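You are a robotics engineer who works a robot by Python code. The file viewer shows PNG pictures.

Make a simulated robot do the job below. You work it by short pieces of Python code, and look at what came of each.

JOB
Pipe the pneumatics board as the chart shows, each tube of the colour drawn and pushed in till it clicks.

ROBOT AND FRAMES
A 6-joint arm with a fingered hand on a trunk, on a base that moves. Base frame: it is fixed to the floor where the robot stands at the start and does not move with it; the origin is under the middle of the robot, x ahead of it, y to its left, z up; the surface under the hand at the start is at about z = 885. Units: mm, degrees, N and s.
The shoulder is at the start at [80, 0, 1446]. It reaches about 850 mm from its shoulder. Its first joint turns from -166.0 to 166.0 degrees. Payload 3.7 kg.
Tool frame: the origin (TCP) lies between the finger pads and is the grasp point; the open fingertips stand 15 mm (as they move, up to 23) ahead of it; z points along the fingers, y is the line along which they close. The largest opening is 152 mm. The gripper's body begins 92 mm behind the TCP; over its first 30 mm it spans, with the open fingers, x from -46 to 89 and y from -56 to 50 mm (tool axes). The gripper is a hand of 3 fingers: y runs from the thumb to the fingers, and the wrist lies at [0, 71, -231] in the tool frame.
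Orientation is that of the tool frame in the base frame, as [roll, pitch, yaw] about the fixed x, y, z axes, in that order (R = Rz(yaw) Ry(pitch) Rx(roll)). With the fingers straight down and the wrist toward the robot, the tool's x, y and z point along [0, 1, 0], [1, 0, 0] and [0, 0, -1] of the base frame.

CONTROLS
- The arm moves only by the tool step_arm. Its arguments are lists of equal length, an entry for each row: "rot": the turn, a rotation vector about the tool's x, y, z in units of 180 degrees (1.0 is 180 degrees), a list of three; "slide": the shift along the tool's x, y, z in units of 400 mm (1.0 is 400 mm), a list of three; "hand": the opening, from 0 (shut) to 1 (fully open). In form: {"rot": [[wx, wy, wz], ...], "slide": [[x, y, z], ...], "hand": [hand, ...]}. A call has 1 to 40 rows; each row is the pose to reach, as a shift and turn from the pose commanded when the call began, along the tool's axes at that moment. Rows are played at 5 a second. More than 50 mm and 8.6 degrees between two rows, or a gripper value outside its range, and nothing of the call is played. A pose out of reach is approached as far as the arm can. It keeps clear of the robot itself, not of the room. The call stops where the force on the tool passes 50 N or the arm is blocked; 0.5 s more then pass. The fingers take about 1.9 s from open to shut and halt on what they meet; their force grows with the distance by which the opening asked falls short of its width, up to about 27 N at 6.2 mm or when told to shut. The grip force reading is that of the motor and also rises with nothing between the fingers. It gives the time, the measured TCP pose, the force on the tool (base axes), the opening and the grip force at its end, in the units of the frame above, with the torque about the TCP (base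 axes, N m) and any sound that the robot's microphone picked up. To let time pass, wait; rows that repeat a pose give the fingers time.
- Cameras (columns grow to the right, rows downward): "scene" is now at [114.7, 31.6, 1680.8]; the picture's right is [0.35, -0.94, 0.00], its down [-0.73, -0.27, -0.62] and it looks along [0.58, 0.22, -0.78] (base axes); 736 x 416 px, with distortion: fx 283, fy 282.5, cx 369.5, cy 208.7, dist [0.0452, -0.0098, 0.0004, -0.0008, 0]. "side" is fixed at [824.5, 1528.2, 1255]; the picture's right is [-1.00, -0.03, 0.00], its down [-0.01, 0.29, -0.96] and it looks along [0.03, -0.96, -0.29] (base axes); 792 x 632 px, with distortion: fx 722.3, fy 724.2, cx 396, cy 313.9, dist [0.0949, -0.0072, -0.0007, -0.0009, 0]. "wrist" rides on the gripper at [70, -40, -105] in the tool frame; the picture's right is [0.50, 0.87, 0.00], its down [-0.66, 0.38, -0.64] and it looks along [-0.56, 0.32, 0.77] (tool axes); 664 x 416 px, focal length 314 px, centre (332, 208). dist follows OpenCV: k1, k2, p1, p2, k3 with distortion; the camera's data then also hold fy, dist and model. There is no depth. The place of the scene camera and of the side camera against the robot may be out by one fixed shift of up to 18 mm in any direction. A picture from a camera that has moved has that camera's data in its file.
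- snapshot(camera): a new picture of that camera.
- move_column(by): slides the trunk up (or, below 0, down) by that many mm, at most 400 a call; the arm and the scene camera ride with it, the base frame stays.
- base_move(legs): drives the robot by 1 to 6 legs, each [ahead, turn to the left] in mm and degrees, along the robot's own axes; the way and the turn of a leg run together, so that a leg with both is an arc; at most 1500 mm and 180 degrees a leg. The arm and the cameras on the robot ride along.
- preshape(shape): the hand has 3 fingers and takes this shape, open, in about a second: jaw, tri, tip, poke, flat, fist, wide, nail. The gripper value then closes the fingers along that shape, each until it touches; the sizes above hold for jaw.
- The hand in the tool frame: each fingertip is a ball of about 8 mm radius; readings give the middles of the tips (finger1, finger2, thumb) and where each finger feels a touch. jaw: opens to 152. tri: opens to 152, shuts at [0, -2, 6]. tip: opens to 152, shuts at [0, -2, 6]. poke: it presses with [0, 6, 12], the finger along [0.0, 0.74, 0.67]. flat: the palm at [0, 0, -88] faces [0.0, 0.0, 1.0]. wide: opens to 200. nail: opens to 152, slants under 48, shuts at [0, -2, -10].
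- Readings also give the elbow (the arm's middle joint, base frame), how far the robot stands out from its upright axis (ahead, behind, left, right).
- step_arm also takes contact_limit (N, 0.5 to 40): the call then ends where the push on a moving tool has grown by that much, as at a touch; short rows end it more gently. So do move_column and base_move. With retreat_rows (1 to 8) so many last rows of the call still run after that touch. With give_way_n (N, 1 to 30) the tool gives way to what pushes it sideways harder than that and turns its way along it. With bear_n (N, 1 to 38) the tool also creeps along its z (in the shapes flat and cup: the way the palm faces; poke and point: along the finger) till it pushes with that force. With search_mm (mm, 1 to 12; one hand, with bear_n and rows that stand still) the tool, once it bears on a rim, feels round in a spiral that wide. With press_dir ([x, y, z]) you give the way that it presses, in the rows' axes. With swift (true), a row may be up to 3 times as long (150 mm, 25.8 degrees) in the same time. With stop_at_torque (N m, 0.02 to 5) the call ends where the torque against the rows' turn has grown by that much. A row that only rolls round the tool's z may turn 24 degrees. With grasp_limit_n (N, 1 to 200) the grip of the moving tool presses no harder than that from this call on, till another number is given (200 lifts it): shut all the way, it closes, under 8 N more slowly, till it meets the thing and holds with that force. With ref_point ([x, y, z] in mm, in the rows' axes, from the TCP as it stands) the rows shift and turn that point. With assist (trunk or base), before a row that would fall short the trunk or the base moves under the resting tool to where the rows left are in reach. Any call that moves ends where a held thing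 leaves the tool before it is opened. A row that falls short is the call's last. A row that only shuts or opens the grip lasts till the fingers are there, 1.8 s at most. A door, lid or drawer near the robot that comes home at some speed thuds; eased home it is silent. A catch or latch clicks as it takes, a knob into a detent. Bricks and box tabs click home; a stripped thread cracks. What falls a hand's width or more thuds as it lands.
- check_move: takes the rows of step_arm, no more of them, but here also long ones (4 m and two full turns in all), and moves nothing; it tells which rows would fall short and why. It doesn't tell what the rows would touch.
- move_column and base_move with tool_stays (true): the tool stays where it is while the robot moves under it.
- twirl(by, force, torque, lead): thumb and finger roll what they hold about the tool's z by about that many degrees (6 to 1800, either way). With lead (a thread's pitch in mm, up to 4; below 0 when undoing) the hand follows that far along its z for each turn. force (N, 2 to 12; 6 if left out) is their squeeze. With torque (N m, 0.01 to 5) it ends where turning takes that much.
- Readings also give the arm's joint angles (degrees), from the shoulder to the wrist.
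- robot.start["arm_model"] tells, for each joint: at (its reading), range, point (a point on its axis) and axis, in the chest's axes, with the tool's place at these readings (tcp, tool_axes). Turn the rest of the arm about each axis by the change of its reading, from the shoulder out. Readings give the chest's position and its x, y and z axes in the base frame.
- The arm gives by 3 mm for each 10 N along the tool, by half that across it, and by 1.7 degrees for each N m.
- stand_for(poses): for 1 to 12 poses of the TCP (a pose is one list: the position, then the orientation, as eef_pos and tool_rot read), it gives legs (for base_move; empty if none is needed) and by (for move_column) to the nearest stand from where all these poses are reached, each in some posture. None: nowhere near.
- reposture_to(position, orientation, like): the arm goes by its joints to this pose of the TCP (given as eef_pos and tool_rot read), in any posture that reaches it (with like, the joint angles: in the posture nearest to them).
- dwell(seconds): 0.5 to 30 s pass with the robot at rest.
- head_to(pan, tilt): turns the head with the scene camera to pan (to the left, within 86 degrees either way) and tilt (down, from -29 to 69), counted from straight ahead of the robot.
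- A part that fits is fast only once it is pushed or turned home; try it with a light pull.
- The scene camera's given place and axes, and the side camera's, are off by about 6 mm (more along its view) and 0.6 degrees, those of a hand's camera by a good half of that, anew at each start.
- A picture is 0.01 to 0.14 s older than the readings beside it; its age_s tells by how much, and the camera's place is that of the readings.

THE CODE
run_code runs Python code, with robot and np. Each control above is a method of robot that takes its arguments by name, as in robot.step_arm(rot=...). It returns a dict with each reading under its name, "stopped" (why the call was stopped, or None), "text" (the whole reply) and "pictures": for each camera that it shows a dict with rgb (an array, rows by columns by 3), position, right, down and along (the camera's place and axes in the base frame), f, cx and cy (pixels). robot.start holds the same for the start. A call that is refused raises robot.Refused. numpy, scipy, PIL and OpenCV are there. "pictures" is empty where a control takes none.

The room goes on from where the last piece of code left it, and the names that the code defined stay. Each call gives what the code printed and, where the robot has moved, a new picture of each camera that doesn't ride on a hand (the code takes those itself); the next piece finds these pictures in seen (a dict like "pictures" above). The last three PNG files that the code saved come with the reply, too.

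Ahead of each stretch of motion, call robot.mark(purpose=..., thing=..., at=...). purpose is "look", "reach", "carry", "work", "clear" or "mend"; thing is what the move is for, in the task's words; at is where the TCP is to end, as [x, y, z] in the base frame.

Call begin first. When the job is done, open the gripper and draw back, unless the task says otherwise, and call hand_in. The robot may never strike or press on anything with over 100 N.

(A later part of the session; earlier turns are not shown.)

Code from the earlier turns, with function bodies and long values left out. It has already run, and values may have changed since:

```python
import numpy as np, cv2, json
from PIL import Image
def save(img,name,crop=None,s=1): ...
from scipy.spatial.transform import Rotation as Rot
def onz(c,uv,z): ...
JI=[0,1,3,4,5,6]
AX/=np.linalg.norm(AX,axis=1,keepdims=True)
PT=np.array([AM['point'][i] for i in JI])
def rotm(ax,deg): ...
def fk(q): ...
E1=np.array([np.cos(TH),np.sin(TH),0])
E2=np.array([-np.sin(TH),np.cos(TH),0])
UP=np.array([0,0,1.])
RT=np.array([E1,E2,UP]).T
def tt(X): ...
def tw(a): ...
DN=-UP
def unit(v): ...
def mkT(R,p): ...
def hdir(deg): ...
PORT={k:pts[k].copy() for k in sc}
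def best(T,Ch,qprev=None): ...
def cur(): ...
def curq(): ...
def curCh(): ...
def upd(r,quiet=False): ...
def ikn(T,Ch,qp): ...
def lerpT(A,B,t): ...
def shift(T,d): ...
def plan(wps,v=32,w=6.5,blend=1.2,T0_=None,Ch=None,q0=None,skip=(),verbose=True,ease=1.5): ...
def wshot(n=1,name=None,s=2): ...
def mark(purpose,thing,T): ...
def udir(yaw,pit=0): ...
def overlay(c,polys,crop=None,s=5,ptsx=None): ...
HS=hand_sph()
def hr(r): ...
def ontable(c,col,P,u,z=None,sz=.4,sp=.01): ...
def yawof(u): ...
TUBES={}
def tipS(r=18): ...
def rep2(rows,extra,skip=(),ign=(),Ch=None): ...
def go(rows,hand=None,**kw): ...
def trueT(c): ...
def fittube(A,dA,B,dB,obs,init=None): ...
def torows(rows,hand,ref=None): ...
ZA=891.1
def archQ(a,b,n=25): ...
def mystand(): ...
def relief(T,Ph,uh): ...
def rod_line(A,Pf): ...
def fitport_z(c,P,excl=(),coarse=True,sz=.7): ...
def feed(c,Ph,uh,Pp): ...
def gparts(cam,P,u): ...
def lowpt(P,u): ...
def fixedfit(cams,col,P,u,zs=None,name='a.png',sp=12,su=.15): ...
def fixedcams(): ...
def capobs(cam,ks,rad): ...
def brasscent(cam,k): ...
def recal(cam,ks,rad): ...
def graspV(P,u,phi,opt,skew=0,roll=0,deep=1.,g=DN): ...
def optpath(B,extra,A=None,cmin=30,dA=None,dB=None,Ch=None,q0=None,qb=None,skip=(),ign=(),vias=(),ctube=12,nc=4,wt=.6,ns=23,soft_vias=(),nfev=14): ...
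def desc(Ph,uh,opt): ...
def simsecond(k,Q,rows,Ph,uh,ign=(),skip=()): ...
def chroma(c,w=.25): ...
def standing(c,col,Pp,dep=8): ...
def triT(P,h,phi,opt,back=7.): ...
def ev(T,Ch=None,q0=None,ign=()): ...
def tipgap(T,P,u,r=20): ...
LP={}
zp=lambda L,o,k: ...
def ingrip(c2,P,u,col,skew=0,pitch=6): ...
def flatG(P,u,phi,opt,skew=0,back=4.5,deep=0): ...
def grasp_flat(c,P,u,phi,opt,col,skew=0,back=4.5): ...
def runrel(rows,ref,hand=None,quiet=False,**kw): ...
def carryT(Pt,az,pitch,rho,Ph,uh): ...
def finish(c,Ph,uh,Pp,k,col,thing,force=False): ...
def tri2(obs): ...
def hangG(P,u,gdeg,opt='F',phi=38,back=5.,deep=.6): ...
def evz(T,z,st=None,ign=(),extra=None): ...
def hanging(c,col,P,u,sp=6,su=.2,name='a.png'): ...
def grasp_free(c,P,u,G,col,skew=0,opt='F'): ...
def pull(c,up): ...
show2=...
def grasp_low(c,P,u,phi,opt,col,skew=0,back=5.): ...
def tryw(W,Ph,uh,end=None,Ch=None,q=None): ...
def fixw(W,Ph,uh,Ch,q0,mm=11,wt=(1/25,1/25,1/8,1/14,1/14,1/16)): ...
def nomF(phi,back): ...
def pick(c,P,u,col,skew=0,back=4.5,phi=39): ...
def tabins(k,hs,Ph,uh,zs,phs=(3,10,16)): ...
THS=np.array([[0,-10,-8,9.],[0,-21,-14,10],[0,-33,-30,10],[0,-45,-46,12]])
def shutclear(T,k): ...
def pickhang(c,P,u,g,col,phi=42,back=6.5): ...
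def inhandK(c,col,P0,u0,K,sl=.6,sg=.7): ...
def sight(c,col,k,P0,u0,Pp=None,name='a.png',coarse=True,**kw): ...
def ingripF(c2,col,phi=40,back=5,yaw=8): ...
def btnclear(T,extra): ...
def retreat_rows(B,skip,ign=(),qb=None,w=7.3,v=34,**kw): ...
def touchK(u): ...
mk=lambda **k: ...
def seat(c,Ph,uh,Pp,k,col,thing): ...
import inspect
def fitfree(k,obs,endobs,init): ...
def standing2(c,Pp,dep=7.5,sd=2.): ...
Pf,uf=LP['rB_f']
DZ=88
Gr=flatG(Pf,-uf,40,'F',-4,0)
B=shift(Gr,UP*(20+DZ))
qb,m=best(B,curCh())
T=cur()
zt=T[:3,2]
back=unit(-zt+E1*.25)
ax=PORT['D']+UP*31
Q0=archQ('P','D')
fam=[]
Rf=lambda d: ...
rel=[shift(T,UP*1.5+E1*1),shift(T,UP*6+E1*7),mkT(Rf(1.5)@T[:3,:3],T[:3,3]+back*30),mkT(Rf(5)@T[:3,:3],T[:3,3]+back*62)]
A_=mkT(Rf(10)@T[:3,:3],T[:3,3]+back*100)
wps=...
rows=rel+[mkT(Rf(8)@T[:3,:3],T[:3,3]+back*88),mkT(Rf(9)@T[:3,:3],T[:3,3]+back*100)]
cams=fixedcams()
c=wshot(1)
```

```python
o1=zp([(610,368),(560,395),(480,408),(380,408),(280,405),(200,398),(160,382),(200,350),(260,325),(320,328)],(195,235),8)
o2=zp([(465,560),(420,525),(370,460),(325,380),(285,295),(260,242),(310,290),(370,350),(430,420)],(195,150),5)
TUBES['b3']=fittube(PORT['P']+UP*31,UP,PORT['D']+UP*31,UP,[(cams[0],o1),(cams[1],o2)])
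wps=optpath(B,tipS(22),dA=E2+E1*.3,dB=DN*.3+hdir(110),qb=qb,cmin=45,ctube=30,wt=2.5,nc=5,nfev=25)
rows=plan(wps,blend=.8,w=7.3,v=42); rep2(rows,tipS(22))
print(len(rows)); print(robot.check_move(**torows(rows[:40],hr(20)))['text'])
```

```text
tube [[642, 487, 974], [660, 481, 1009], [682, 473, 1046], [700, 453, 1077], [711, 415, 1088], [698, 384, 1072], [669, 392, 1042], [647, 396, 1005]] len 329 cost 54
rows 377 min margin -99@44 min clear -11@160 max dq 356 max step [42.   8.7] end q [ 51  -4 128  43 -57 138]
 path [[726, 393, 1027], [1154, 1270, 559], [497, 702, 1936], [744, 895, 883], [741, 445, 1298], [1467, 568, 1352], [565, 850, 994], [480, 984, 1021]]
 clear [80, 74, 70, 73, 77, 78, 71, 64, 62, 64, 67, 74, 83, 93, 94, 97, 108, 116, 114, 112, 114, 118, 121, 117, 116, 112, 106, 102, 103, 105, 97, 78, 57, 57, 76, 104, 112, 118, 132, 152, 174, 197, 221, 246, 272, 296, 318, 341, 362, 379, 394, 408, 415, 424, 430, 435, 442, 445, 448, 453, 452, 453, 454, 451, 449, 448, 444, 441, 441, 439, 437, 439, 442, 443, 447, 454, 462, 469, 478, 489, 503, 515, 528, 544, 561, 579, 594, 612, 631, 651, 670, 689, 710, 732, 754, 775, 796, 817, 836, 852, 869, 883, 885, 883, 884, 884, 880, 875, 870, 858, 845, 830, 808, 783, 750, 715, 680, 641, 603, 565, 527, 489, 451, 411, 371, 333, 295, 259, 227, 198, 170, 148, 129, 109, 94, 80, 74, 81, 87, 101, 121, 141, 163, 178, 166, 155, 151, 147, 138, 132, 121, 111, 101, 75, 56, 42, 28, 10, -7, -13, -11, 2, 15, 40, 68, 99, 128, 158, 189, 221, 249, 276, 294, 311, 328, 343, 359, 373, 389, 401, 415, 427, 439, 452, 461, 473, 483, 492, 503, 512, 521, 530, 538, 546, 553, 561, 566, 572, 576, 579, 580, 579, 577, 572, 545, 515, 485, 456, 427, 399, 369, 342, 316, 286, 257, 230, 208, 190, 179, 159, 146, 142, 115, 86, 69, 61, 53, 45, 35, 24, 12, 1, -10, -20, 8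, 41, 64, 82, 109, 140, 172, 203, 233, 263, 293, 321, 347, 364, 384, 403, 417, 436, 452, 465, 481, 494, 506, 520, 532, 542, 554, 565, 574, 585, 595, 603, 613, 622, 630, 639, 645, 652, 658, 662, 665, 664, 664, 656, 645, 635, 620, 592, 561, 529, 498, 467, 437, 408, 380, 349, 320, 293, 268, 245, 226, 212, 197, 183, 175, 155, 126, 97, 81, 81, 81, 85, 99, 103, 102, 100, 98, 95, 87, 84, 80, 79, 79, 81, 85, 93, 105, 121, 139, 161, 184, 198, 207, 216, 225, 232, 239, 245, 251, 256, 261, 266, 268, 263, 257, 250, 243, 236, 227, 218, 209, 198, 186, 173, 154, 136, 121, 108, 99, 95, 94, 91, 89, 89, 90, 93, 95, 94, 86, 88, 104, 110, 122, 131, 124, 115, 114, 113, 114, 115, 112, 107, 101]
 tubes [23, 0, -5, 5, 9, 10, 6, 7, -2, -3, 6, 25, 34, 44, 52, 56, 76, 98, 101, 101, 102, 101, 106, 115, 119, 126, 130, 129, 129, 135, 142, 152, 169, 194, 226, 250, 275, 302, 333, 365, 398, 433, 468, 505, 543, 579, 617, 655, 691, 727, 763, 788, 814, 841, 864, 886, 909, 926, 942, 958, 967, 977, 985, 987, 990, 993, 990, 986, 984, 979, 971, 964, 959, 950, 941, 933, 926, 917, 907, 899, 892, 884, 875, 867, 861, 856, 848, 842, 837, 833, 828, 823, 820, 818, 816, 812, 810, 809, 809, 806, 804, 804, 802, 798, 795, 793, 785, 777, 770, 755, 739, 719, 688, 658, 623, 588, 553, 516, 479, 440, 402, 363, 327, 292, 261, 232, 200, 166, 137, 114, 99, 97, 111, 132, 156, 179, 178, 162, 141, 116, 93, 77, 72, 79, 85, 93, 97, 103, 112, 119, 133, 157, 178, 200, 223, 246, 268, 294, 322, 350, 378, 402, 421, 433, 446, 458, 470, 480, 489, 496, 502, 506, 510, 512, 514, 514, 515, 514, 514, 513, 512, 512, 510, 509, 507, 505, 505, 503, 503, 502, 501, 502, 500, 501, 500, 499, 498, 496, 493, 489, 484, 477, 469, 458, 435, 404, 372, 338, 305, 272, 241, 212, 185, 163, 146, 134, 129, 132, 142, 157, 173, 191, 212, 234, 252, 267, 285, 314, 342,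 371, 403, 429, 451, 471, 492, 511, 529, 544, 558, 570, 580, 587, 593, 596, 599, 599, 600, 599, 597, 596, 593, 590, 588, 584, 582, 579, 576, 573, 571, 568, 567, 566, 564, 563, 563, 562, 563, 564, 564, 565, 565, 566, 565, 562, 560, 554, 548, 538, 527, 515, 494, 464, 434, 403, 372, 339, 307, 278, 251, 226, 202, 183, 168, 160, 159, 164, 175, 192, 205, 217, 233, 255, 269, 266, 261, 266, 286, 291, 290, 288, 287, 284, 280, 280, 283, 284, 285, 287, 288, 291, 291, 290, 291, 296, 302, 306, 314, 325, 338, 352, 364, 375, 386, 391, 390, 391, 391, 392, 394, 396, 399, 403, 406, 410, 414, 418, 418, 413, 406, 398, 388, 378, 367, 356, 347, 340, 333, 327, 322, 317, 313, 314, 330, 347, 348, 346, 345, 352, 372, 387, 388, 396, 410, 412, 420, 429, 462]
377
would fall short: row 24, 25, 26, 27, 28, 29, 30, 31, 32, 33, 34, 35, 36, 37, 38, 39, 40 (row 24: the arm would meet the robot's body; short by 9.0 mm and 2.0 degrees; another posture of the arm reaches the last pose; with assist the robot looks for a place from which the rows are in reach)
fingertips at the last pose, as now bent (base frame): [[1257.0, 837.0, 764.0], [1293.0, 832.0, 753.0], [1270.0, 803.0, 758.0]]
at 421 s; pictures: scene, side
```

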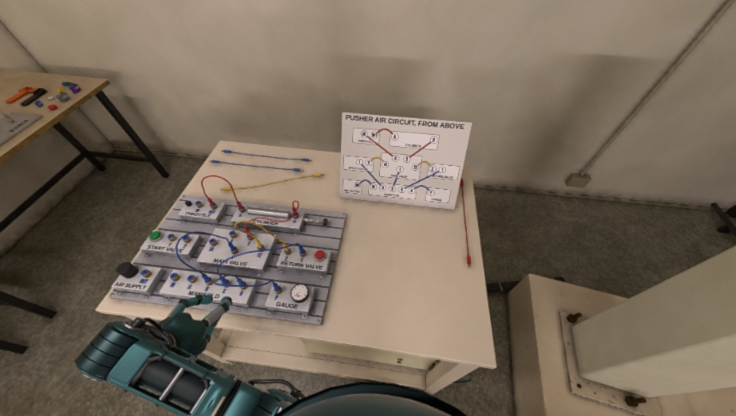

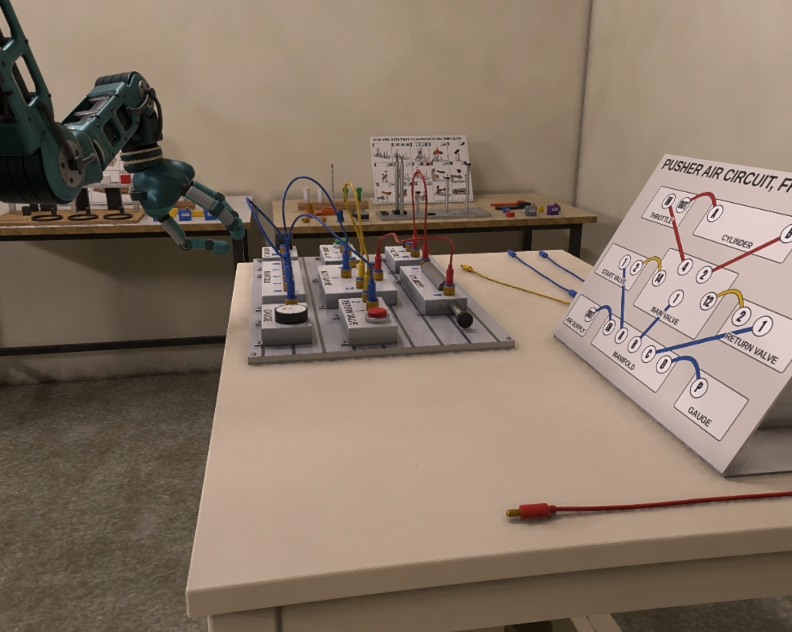

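```python
print(AX,PT)
for cand in (np.array(robot.start['arm_model']['at'])[JI],np.zeros(6)):
    Q0=cand; Tm=curCh()@fk(curq()); print(cand,(Tm[:3,3]-cur()[:3,3]).round(1),np.degrees(Rot.from_matrix(Tm[:3,:3].T@cur()[:3,:3]).magnitude()))
Q0=np.array(robot.start['arm_model']['at'])[JI]
# which globals do my helpers rely on?
import types
used=set()
def names(co):
    s=set(co.co_names)
    for k in co.co_consts:
        if isinstance(k,types.CodeType): s|=names(k)
    return s
for k_,v_ in list(globals().items()):
    if isinstance(v_,types.FunctionType) and v_.__globals__ is globals(): used|=names(v_.__code__)
    if isinstance(v_,type) and k_=='Rod':
        for m_ in vars(v_).values():
            if isinstance(m_,types.FunctionType): used|=names(m_.__code__)
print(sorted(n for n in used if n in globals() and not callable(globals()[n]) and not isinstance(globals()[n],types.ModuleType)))
```

```text
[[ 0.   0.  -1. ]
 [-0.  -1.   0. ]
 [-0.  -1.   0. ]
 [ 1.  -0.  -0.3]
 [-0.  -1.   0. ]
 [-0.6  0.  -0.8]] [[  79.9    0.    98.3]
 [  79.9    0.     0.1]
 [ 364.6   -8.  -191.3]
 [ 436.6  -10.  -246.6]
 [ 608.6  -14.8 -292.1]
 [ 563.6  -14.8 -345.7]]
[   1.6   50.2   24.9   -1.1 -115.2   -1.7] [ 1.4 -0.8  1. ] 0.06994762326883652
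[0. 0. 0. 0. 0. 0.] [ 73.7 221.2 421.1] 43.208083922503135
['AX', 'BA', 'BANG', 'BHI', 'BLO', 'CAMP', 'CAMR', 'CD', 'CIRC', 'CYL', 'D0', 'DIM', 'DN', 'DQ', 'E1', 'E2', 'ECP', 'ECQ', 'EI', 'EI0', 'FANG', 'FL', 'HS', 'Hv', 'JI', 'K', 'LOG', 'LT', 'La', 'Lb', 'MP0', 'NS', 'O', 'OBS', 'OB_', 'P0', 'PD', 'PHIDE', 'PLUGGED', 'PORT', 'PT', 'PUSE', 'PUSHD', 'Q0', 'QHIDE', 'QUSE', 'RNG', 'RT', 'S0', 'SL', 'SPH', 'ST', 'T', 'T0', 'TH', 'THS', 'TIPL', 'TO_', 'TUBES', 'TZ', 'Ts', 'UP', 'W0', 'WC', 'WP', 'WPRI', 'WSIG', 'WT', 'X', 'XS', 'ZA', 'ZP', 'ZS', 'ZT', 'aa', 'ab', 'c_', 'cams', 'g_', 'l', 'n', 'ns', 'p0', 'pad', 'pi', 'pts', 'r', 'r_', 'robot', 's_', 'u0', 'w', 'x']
at 421 s; pictures: none, as the robot has not moved
```

```python
import dis
def gl(co):
    s={i.argval for i in dis.get_instructions(co) if i.opname=='LOAD_GLOBAL'}
    for k in co.co_consts:
        if isinstance(k,types.CodeType): s|=gl(k)
    return s
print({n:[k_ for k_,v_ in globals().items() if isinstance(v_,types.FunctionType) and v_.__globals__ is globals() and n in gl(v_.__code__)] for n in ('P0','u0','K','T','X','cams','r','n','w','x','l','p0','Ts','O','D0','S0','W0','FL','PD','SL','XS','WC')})
wps=optpath(B,tipS(22),dA=E2+E1*.4,dB=DN*.3+hdir(110),qb=qb,cmin=45,ctube=30,wt=2.5,nc=5,nfev=25)
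rows=plan(wps,blend=.8,w=7.3,v=42); rep2(rows,tipS(22))
print(len(rows)); print(robot.check_move(**torows(rows[:40],hr(20)))['text'])
```

```text
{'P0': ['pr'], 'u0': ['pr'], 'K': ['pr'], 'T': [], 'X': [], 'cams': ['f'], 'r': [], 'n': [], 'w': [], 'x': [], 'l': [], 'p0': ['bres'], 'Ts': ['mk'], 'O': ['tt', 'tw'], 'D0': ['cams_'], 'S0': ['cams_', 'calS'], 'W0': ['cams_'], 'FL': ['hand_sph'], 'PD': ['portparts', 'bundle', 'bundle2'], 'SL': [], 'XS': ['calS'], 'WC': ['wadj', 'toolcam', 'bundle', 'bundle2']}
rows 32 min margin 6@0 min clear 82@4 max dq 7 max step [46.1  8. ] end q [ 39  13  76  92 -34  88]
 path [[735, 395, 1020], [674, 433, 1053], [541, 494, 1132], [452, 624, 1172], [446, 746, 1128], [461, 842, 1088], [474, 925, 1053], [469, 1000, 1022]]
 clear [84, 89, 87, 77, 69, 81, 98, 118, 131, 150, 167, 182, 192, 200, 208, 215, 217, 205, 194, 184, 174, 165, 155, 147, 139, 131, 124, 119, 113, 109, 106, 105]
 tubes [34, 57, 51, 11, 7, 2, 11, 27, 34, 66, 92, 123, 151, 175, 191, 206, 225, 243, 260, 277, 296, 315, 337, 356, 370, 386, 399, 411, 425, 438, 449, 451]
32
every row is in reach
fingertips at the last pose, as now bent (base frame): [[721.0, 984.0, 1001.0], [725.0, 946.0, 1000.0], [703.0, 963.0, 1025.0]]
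at 421 s; pictures: scene, side
```

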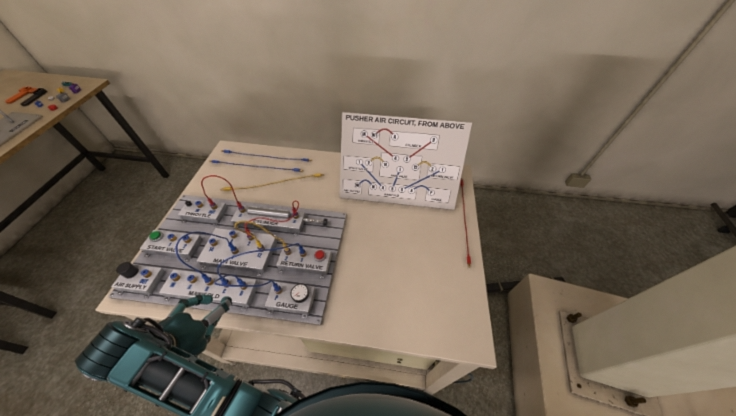

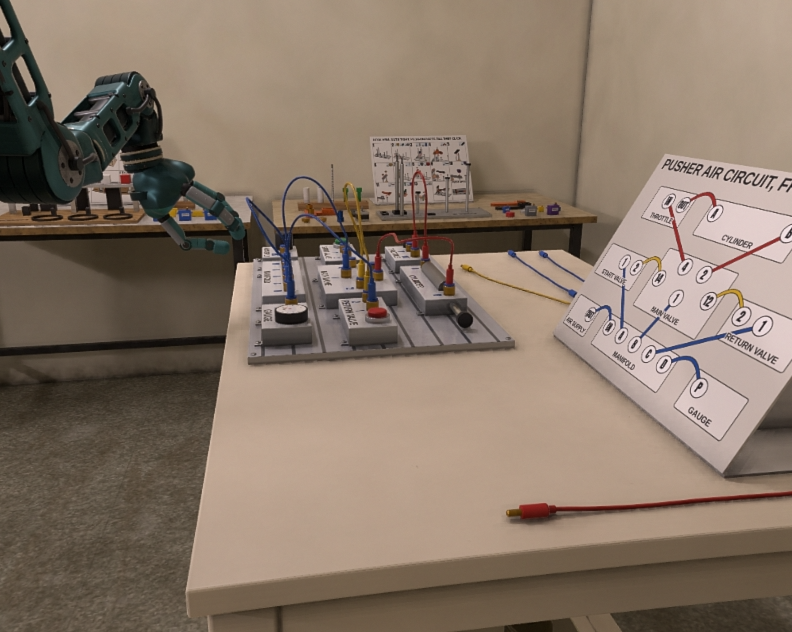

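```python
V=lambda *a:tw(np.array(a,float))
wps=optpath(B,tipS(22),dA=E2+E1*.3,dB=DN*.3+hdir(110),qb=qb,cmin=45,ctube=26,wt=2.5,nc=5,nfev=25,soft_vias=[(.15,V(748,470,1010)),(.35,V(705,600,1015)),(.65,V(580,780,1030))])
rows=plan(wps,blend=.8,w=7.3,v=42); rep2(rows,tipS(22))
print(len(rows)); print(robot.check_move(**torows(rows[:40],hr(20)))['text'])
```

```text
rows 28 min margin 6@0 min clear 79@8 max dq 9 max step [33.8  8. ] end q [ 39  13  76  92 -34  88]
 path [[732, 396, 1023], [723, 513, 1021], [670, 610, 1024], [617, 698, 1028], [562, 793, 1035], [513, 893, 1038], [473, 989, 1026]]
 clear [82, 86, 85, 80, 73, 74, 69, 66, 68, 75, 87, 104, 119, 119, 120, 121, 122, 123, 123, 124, 124, 123, 122, 119, 116, 111, 106, 105]
 tubes [30, 33, 28, 24, 26, 44, 62, 64, 76, 96, 117, 135, 156, 180, 194, 210, 231, 255, 281, 309, 336, 357, 377, 395, 413, 432, 447, 451]
28
every row is in reach
fingertips at the last pose, as now bent (base frame): [[721.0, 984.0, 1001.0], [725.0, 946.0, 1000.0], [703.0, 963.0, 1025.0]]
at 421 s; pictures: scene, side
```

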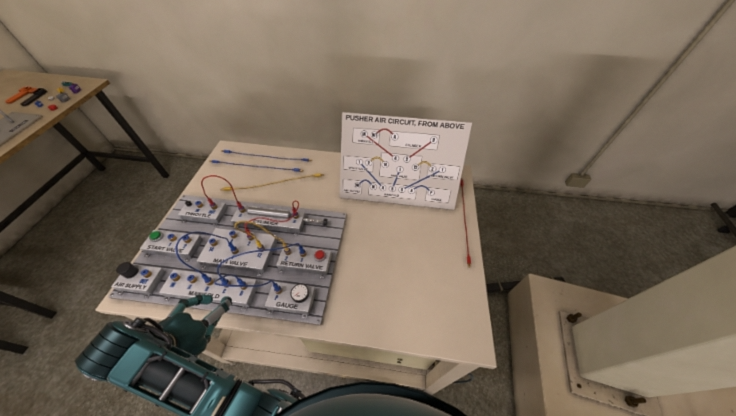

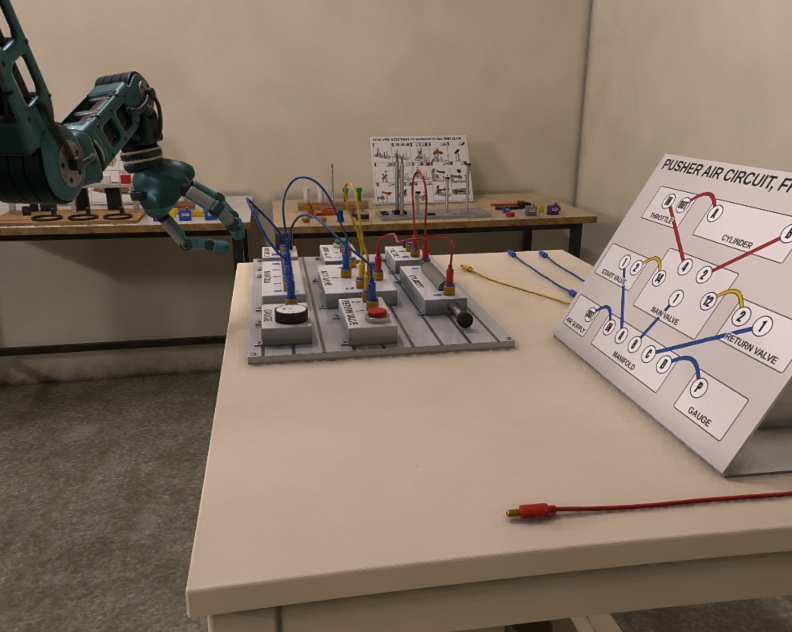

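```python
mark('reach','red tube beside the chart',shift(B,DN*DZ))
r=go(rows,hr(21))
if not r['stopped']:
    r=upd(robot.move_column(by=-DZ))
    c=wshot(3); P,u=ontable(c,'r',Pf,uf); show2(c,P,u)
```

```text
t 427.0 stop: None | tbl [ 456.9 1034.6 1012.4] F [0.2 0.1 1.1] open 25.1 grip 0.0 q [ 39  13  76  91 -35  88] zc 1470.0
    fingertips: [[19.4, 11.0, 7.2], [-18.9, 11.8, 6.8], [-0.2, -20.8, 5.7]]
    joints allow a turn about the tool's z of: [20.0, -310.0]
t 428.6 stop: None | tbl [ 459.4 1034.6  926.4] F [ 0.3 -0.3  0. ] open 25.1 grip 0.1 q [ 39  13  77  91 -34  89] zc 1383.0
    fingertips: [[19.4, 11.0, 7.2], [-18.9, 11.8, 6.8], [-0.2, -20.8, 5.7]]
wrist picture 113
plug at [ 454.7 1032.2  891.3] yaw -0.8 pitch 0.0 err 0.20 n 84
at 429 s; pictures: scene, side, a.png
```

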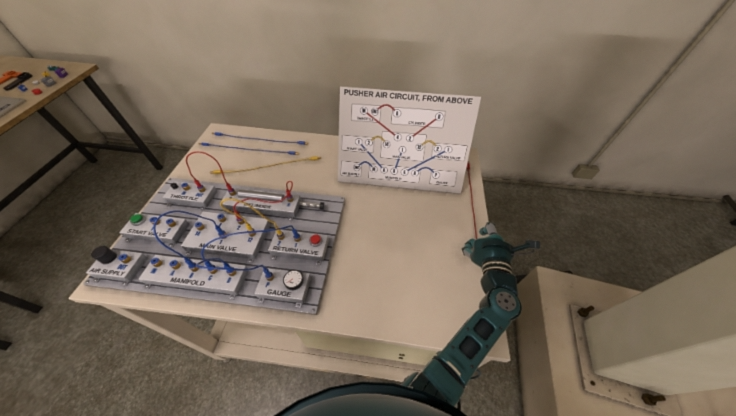

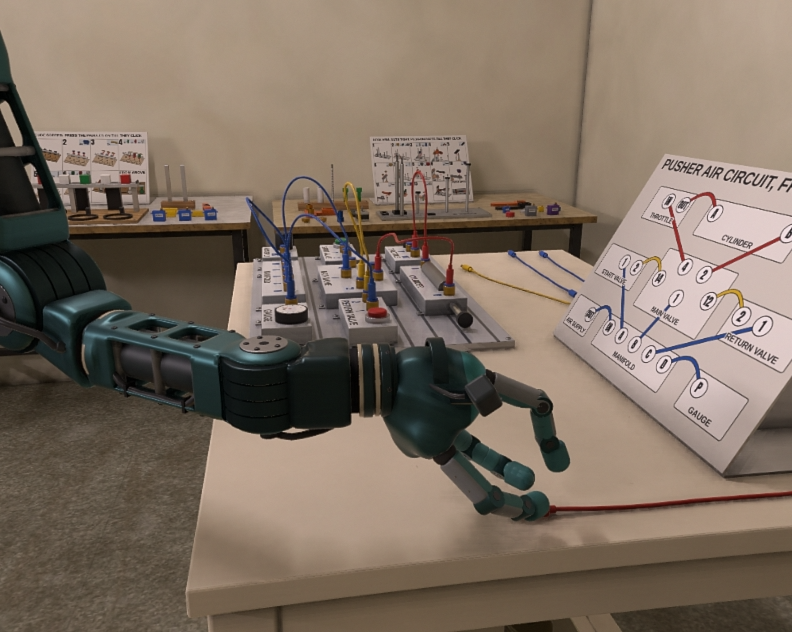

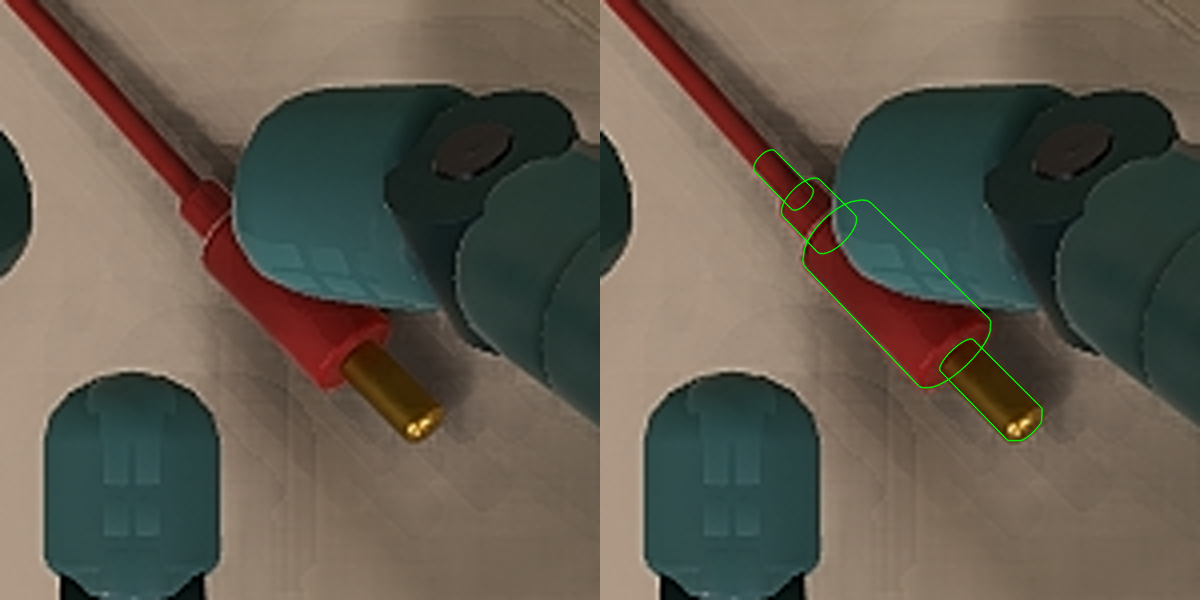

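```python
G=flatG(P,-u,40,'F',-2,0.5); Tc=trueT(c); A_=shift(G,UP*5); print(ev(G),Tc[2,3]-G[2,3])
mark('reach','red tube beside the chart',G)
rows=[lerpT(Tc,A_,t) for t in (.3,.75,1)]+[shift(G,UP*z) for z in (2.8,1.5,0,-1.3,-1.3,-1.3)]
r=runrel(rows,Tc,[hr(21)]*(len(rows)-5)+[hr(18.5),hr(16),hr(12),0,0])
c=wshot(2); save(c['rgb'],'a.png',(235,90,425,280),4)
```

```text
('m49 c16 t360', [40, 14, 69, 98, -38, 80]) 22.73813959401582
t 431.1 stop: None | tbl [ 457.1 1033.3  904.1] F [ 0.3 -0.2  3.4] open 17.6 grip 26.8 q [ 40  14  69  99 -38  79] zc 1381.6
    mean force: [-0.13, 0.04, 3.86]
    fingertips: [[9.9, 5.9, 2.8], [-10.3, 5.7, 3.4], [0.0, -1.1, -2.7]]
    touch: [[5.4, 8.4, 6.3], [-4.6, 6.8, 7.4], -]
    joints allow a turn about the tool's z of: [30.0, -300.0]
wrist picture 114
at 431 s; pictures: scene, side, a.png
```

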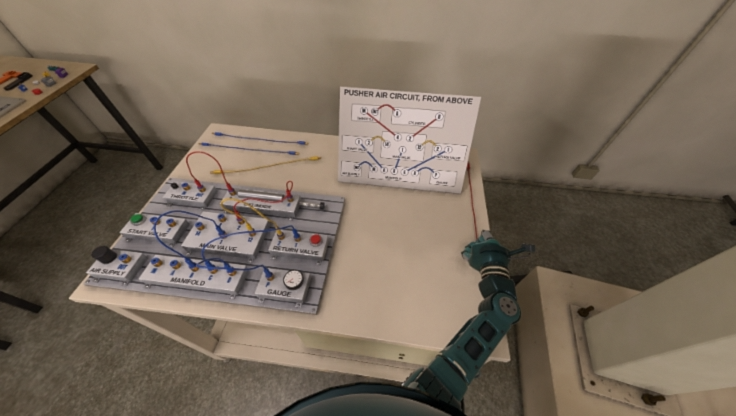

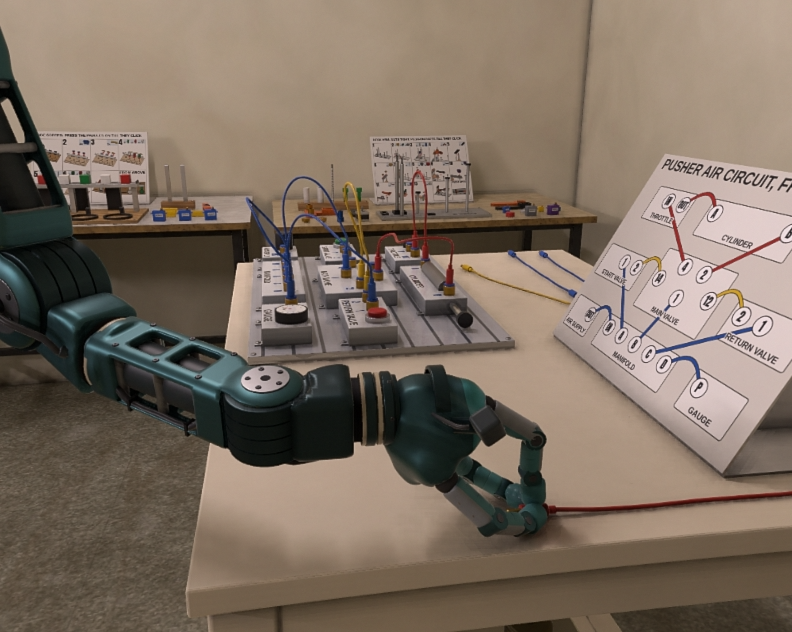

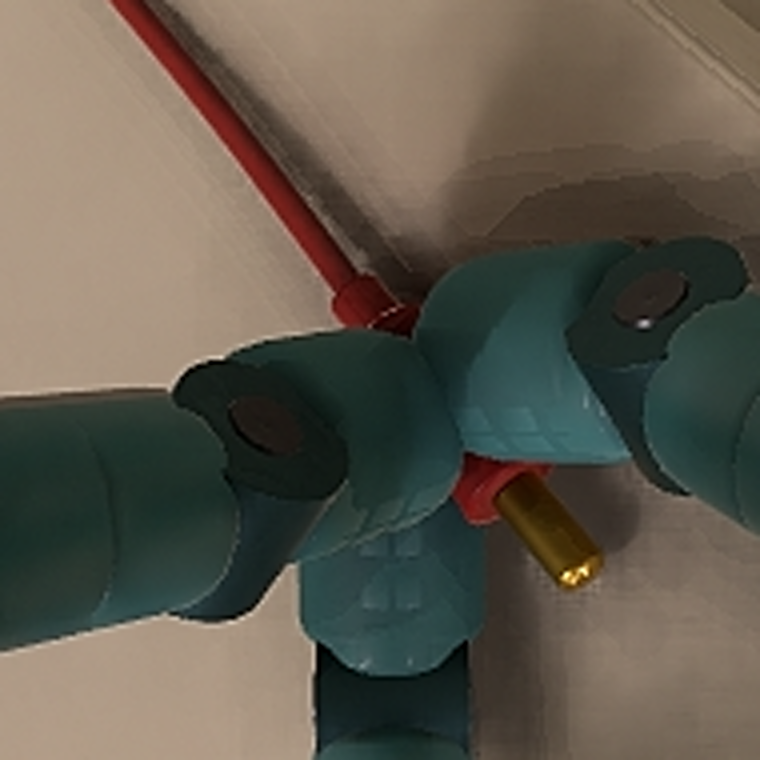

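```python
Tc=cur(); E_=shift(Tc,E1*250-E2*40); E_[:3,:3]=rotm(UP,-8)@E_[:3,:3]
wps=[shift(Tc,UP*9+E1*8),shift(lerpT(Tc,E_,.5),UP*12+E2*10),shift(E_,UP*9-E1*8+E2*2),shift(E_,UP*2.5)]
rows=plan(wps,v=30,w=5,blend=.8); rep2(rows,tipS(13))
rows=[shift(Tc,UP*3)]+rows+[shift(E_,UP*3),shift(E_,UP*9),shift(E_,UP*22-E1*6)]
mark('carry','red tube, out from beside the chart',E_)
r=go(rows,[0]*(len(rows)-3)+[hr(17),hr(20),hr(21)])
cams=fixedcams()
```

```text
rows 11 min margin 40@9 min clear 7@10 max dq 6 max step [30.  1.] end q [ 76 -20 107  91 -66  87]
 path [[461, 1033, 907], [480, 1032, 913], [510, 1030, 914], [540, 1027, 915], [570, 1024, 916], [596, 1020, 916], [625, 1013, 915], [655, 1006, 914], [684, 999, 913], [703, 994, 909], [707, 993, 907]]
 clear [4, 10, 11, 12, 13, 13, 12, 11, 10, 6, 4]
t 434.5 stop: None | tbl [701.1 992.9 923.4] F [0.2 0.7 0. ] open 26.2 grip 0.0 q [ 75 -20 111  90 -65  91] zc 1383.0
    fingertips: [[19.0, 10.7, 6.0], [-19.1, 10.5, 6.5], [-0.4, -21.2, 5.8]]
    joints allow a turn about the tool's z of: [40.0, -90.0]
at 434 s; pictures: scene, side
```

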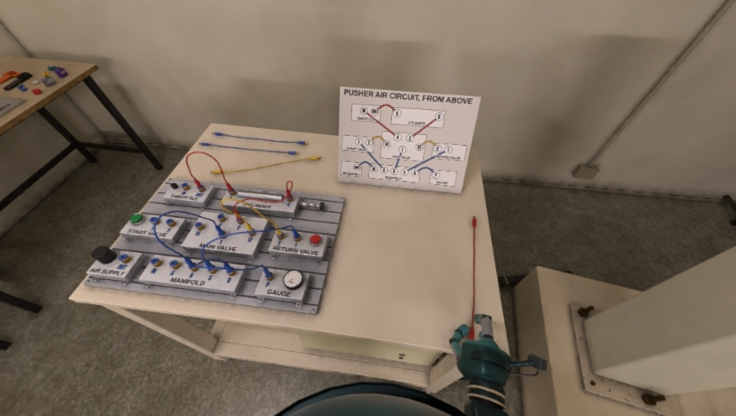

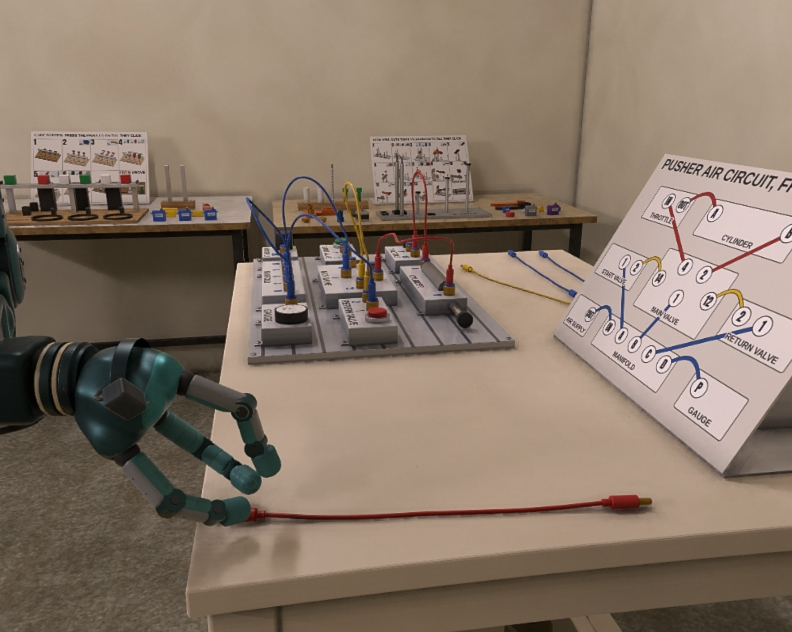

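```python
Pn=onz(cams[1],[(624,501)],ZA)[0]; Pt_=onz(cams[1],[(651,500)],ZA)[0]; print(tt(Pn),yawof(Pt_-Pn), tt(onz(cams[0],[(473.5,222)],ZA)[0]))
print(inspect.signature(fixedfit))
Pn,un=fixedfit([cams[1]],'r',Pn,udir(176),zs=ZA)[:2]
for sk in (0,-5):
    G=flatG(Pn,un,40,'F',sk,4); print(sk,ev(G),ev(shift(G,UP*18)))
```

```text
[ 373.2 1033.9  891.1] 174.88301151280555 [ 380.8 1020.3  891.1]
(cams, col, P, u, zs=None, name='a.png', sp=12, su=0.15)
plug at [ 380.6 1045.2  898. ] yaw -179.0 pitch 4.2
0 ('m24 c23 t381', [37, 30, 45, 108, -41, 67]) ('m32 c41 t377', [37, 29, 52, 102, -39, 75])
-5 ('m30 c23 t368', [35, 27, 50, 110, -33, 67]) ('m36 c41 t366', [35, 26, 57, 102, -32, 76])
at 434 s; pictures: a.png
```

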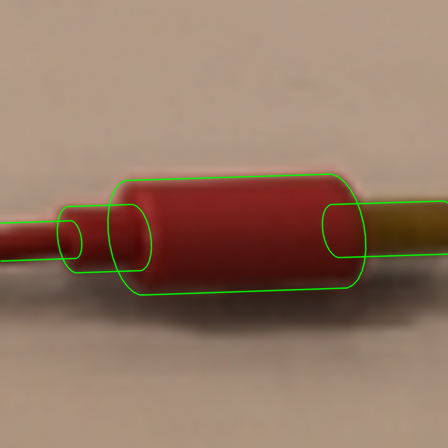

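```python
Pn=V(373,1031.5,ZA); un=udir(176)
G=flatG(Pn,un,40,'F',-2,4); B=shift(G,UP*19); Tc=cur()
rows=plan([shift(lerpT(Tc,B,.2),UP*14),shift(lerpT(Tc,B,.8),UP*14),B],v=42,w=6); rep2(rows,tipS(21))
mark('reach','red tube, plug for throttle IN',G)
r=go(rows,hr(21)); c=wshot(3); P,u=ontable(c,'r',Pn,un); show2(c,P,u)
```

```text
rows 11 min margin 36@0 min clear 24@10 max dq 11 max step [42.   0.6] end q [ 32  25  57 106 -27  72]
 path [[698, 993, 924], [677, 996, 928], [640, 1000, 935], [598, 1005, 937], [557, 1010, 937], [515, 1015, 937], [473, 1020, 937], [432, 1024, 933], [397, 1028, 927], [381, 1030, 923], [379, 1030, 923]]
 clear [18, 22, 29, 31, 31, 31, 31, 27, 21, 17, 17]
t 437.1 stop: None | tbl [ 380.  1030.5  922.6] F [ 0.3 -0.2  0.3] open 25.9 grip 0.0 q [ 32  25  57 106 -27  72] zc 1383.0
    fingertips: [[19.0, 10.7, 6.0], [-18.8, 11.0, 7.5], [-0.4, -21.2, 5.8]]
    joints allow a turn about the tool's z of: [100.0, -360.0]
wrist picture 115
plug at [ 371.8 1033.6  891.3] yaw 175.4 pitch 0.2 err 0.24 n 82
at 437 s; pictures: scene, side, a.png
```

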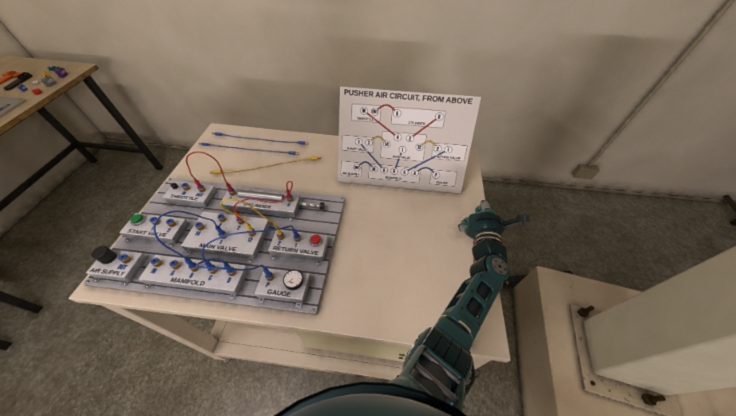

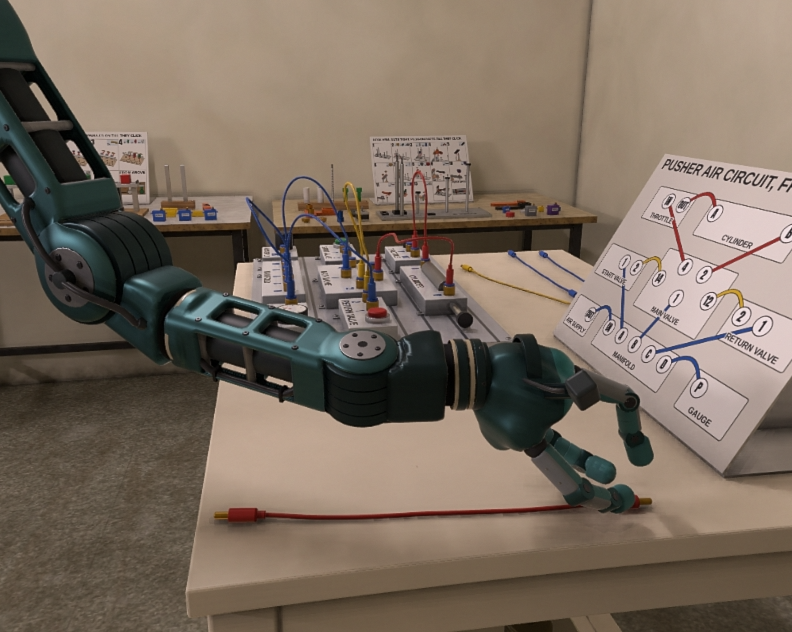

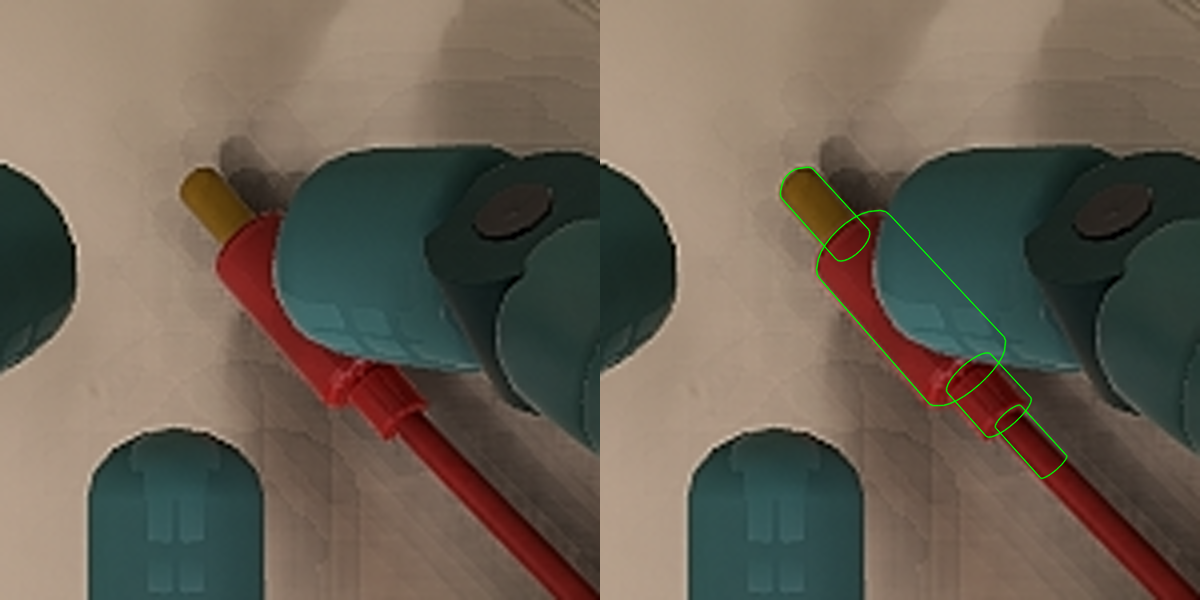

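```python
c,Ph,uh=pick(c,P,u,'r',skew=0,back=4,phi=39)
```

```text
('m26 c15 t363', [33, 28, 47, 118, -33, 58])
t 439.9 stop: None | tbl [ 378.6 1032.9  905.3] F [-0.6 -0.9  1.8] open 7.2 grip 26.7 q [ 33  28  47 118 -33  59] zc 1383.0
    mean force: [-0.31, 0.09, 0.96]
    fingertips: [[9.7, 6.3, 4.1], [-10.5, 6.0, 3.9], [0.6, 0.0, 2.5]]
    touch: [[5.7, 7.0, 7.7], [-6.1, 8.5, 9.7], -]
    joints allow a turn about the tool's z of: [30.0, -310.0]
wrist picture 116
in hand P [ 0.6  5.2 13.1] u [-0.015, -0.652, 0.758] phi 40.7 tip [  0.3 -10.9  31.8] err 0.10 n 50 [0.3 0.2 0.5 0.7 0.6]
in hand P [ 0.5  5.3 13.3] u [-0.012, -0.655, 0.755] tip [  0.2 -10.8  32. ] err 0.10 n 50 [0.3 0.2 0.5 0.7 0.5]
skew 0.7 phi 40.9 lat -0.6 back 4.5 deep -0.1
at 440 s; pictures: scene, side, a.png
```

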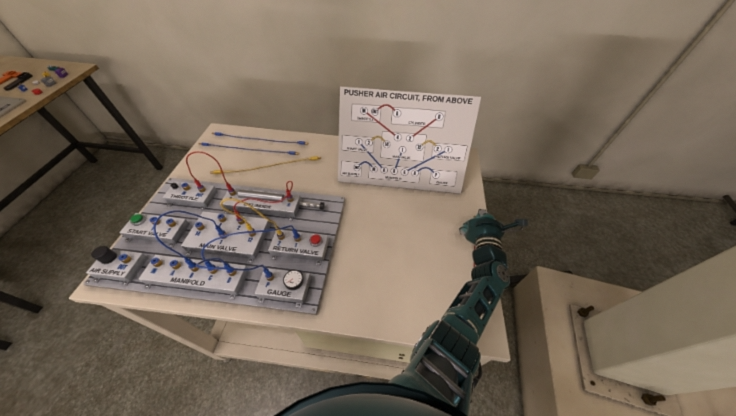

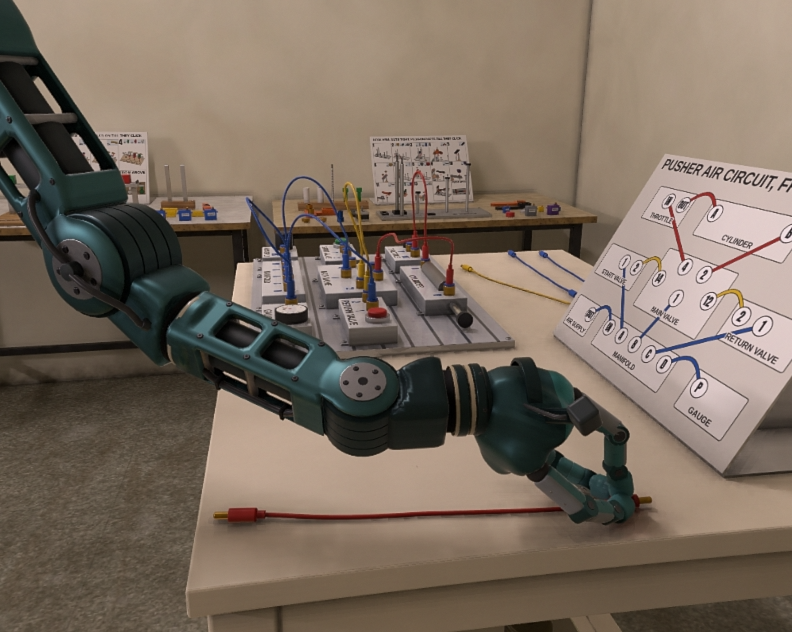

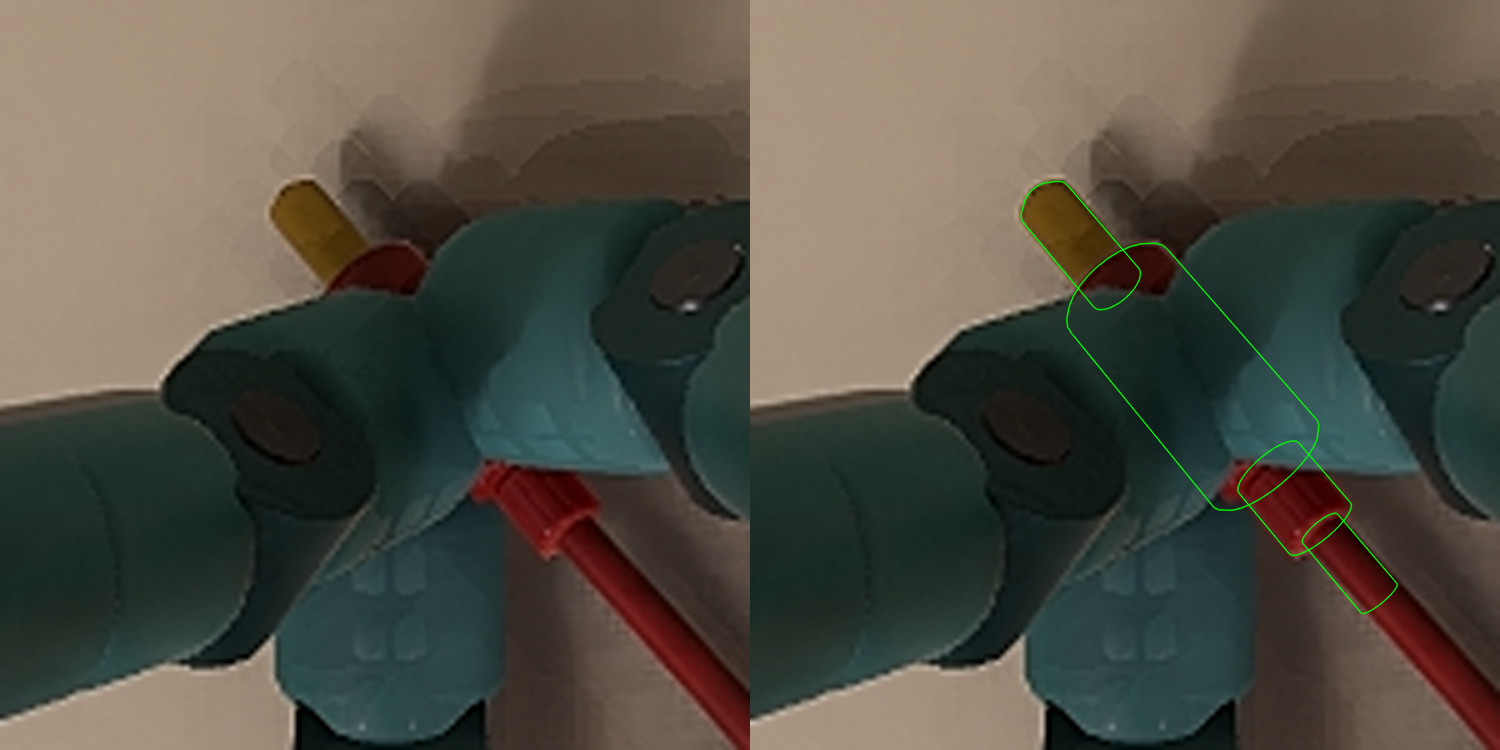

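```python
print(HS.round(0).tolist()); print(THS.round(0).tolist())
print({k:tt(v).round().astype(int).tolist() for k,v in PORT.items()})
for k,v in TUBES.items(): print(k,[tt(q).round().astype(int).tolist() for q in v[::5]])
```

```text
[[28.0, 16.0, -13.0, 10.0], [36.0, 21.0, -29.0, 10.0], [44.0, 25.0, -46.0, 12.0], [40.0, 23.0, -68.0, 12.0], [36.0, 20.0, -90.0, 12.0], [-28.0, 16.0, -13.0, 10.0], [-36.0, 21.0, -29.0, 10.0], [-44.0, 25.0, -46.0, 12.0], [-40.0, 23.0, -68.0, 12.0], [-36.0, 20.0, -90.0, 12.0], [0.0, -32.0, -13.0, 10.0], [0.0, -41.0, -29.0, 10.0], [0.0, -51.0, -46.0, 12.0], [0.0, -46.0, -68.0, 12.0], [0.0, -41.0, -90.0, 12.0], [34.0, 0.0, -108.0, 17.0], [26.0, 0.0, -130.0, 20.0], [29.0, 17.0, -108.0, 17.0], [23.0, 13.0, -130.0, 20.0], [17.0, 29.0, -108.0, 17.0], [13.0, 23.0, -130.0, 20.0], [0.0, 34.0, -108.0, 17.0], [0.0, 26.0, -130.0, 20.0], [-17.0, 29.0, -108.0, 17.0], [-13.0, 23.0, -130.0, 20.0], [-29.0, 17.0, -108.0, 17.0], [-23.0, 13.0, -130.0, 20.0], [-34.0, 0.0, -108.0, 17.0], [-26.0, 0.0, -130.0, 20.0], [-29.0, -17.0, -108.0, 17.0], [-23.0, -13.0, -130.0, 20.0], [-17.0, -29.0, -108.0, 17.0], [-13.0, -23.0, -130.0, 20.0], [-0.0, -34.0, -108.0, 17.0], [-0.0, -26.0, -130.0, 20.0], [17.0, -29.0, -108.0, 17.0], [13.0, -23.0, -130.0, 20.0], [29.0, -17.0, -108.0, 17.0], [23.0, -13.0, -130.0, 20.0], [73.0, -42.0, -110.0, 20.0], [55.0, -35.0, -125.0, 18.0], [0.0, 51.0, -208.0, 37.0], [0.0, 32.0, -185.0, 37.0], [0.0, 13.0, -162.0, 37.0], [0.0, 71.0, -231.0, 46.0]]
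[[0.0, -10.0, -8.0, 9.0], [0.0, -21.0, -14.0, 10.0], [0.0, -33.0, -30.0, 10.0], [0.0, -45.0, -46.0, 12.0]]
{'P': [642, 487, 943], 'D': [642, 388, 943], 'C': [641, 340, 943], 'B': [641, 290, 943], 'A': [641, 241, 943], 'IN': [641, 192, 943], 'SUP': [639, 109, 943], 'R1': [523, 523, 943], 'R2': [522, 476, 943], 'M12': [522, 393, 943], 'M1': [539, 318, 943], 'M14': [521, 243, 943], 'M2': [487, 346, 943], 'M4': [486, 290, 943], 'S2': [520, 160, 943], 'S1': [520, 113, 943], 'CB': [387, 460, 943], 'CA': [386, 277, 943], 'TO': [385, 179, 943], 'TI': [385, 129, 943]}
r1 [[385, 179, 974], [385, 186, 1047], [386, 205, 1090], [386, 229, 1104], [386, 253, 1087], [386, 271, 1041]]
r2 [[487, 346, 974], [474, 357, 1004], [463, 389, 1012], [466, 429, 1013], [469, 465, 1023], [444, 491, 1031], [406, 488, 1027], [387, 468, 1003]]
b1 [[539, 318, 974], [543, 323, 1010], [556, 317, 1044], [573, 296, 1077], [597, 275, 1096], [629, 266, 1081], [642, 273, 1045], [642, 286, 1004]]
y1 [[522, 476, 974], [528, 473, 1012], [542, 467, 1049], [546, 449, 1084], [540, 413, 1102], [540, 377, 1090], [526, 362, 1053], [519, 379, 1007]]
b2 [[523, 523, 974], [535, 507, 1000], [557, 481, 1017], [576, 453, 1034], [590, 421, 1046], [609, 388, 1048], [622, 357, 1034], [635, 341, 1004]]
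b3 [[642, 487, 974], [660, 481, 1009], [682, 473, 1046], [700, 453, 1077], [711, 415, 1088], [698, 384, 1072], [669, 392, 1042], [647, 396, 1005]]
at 440 s; pictures: none, as the robot has not moved
```

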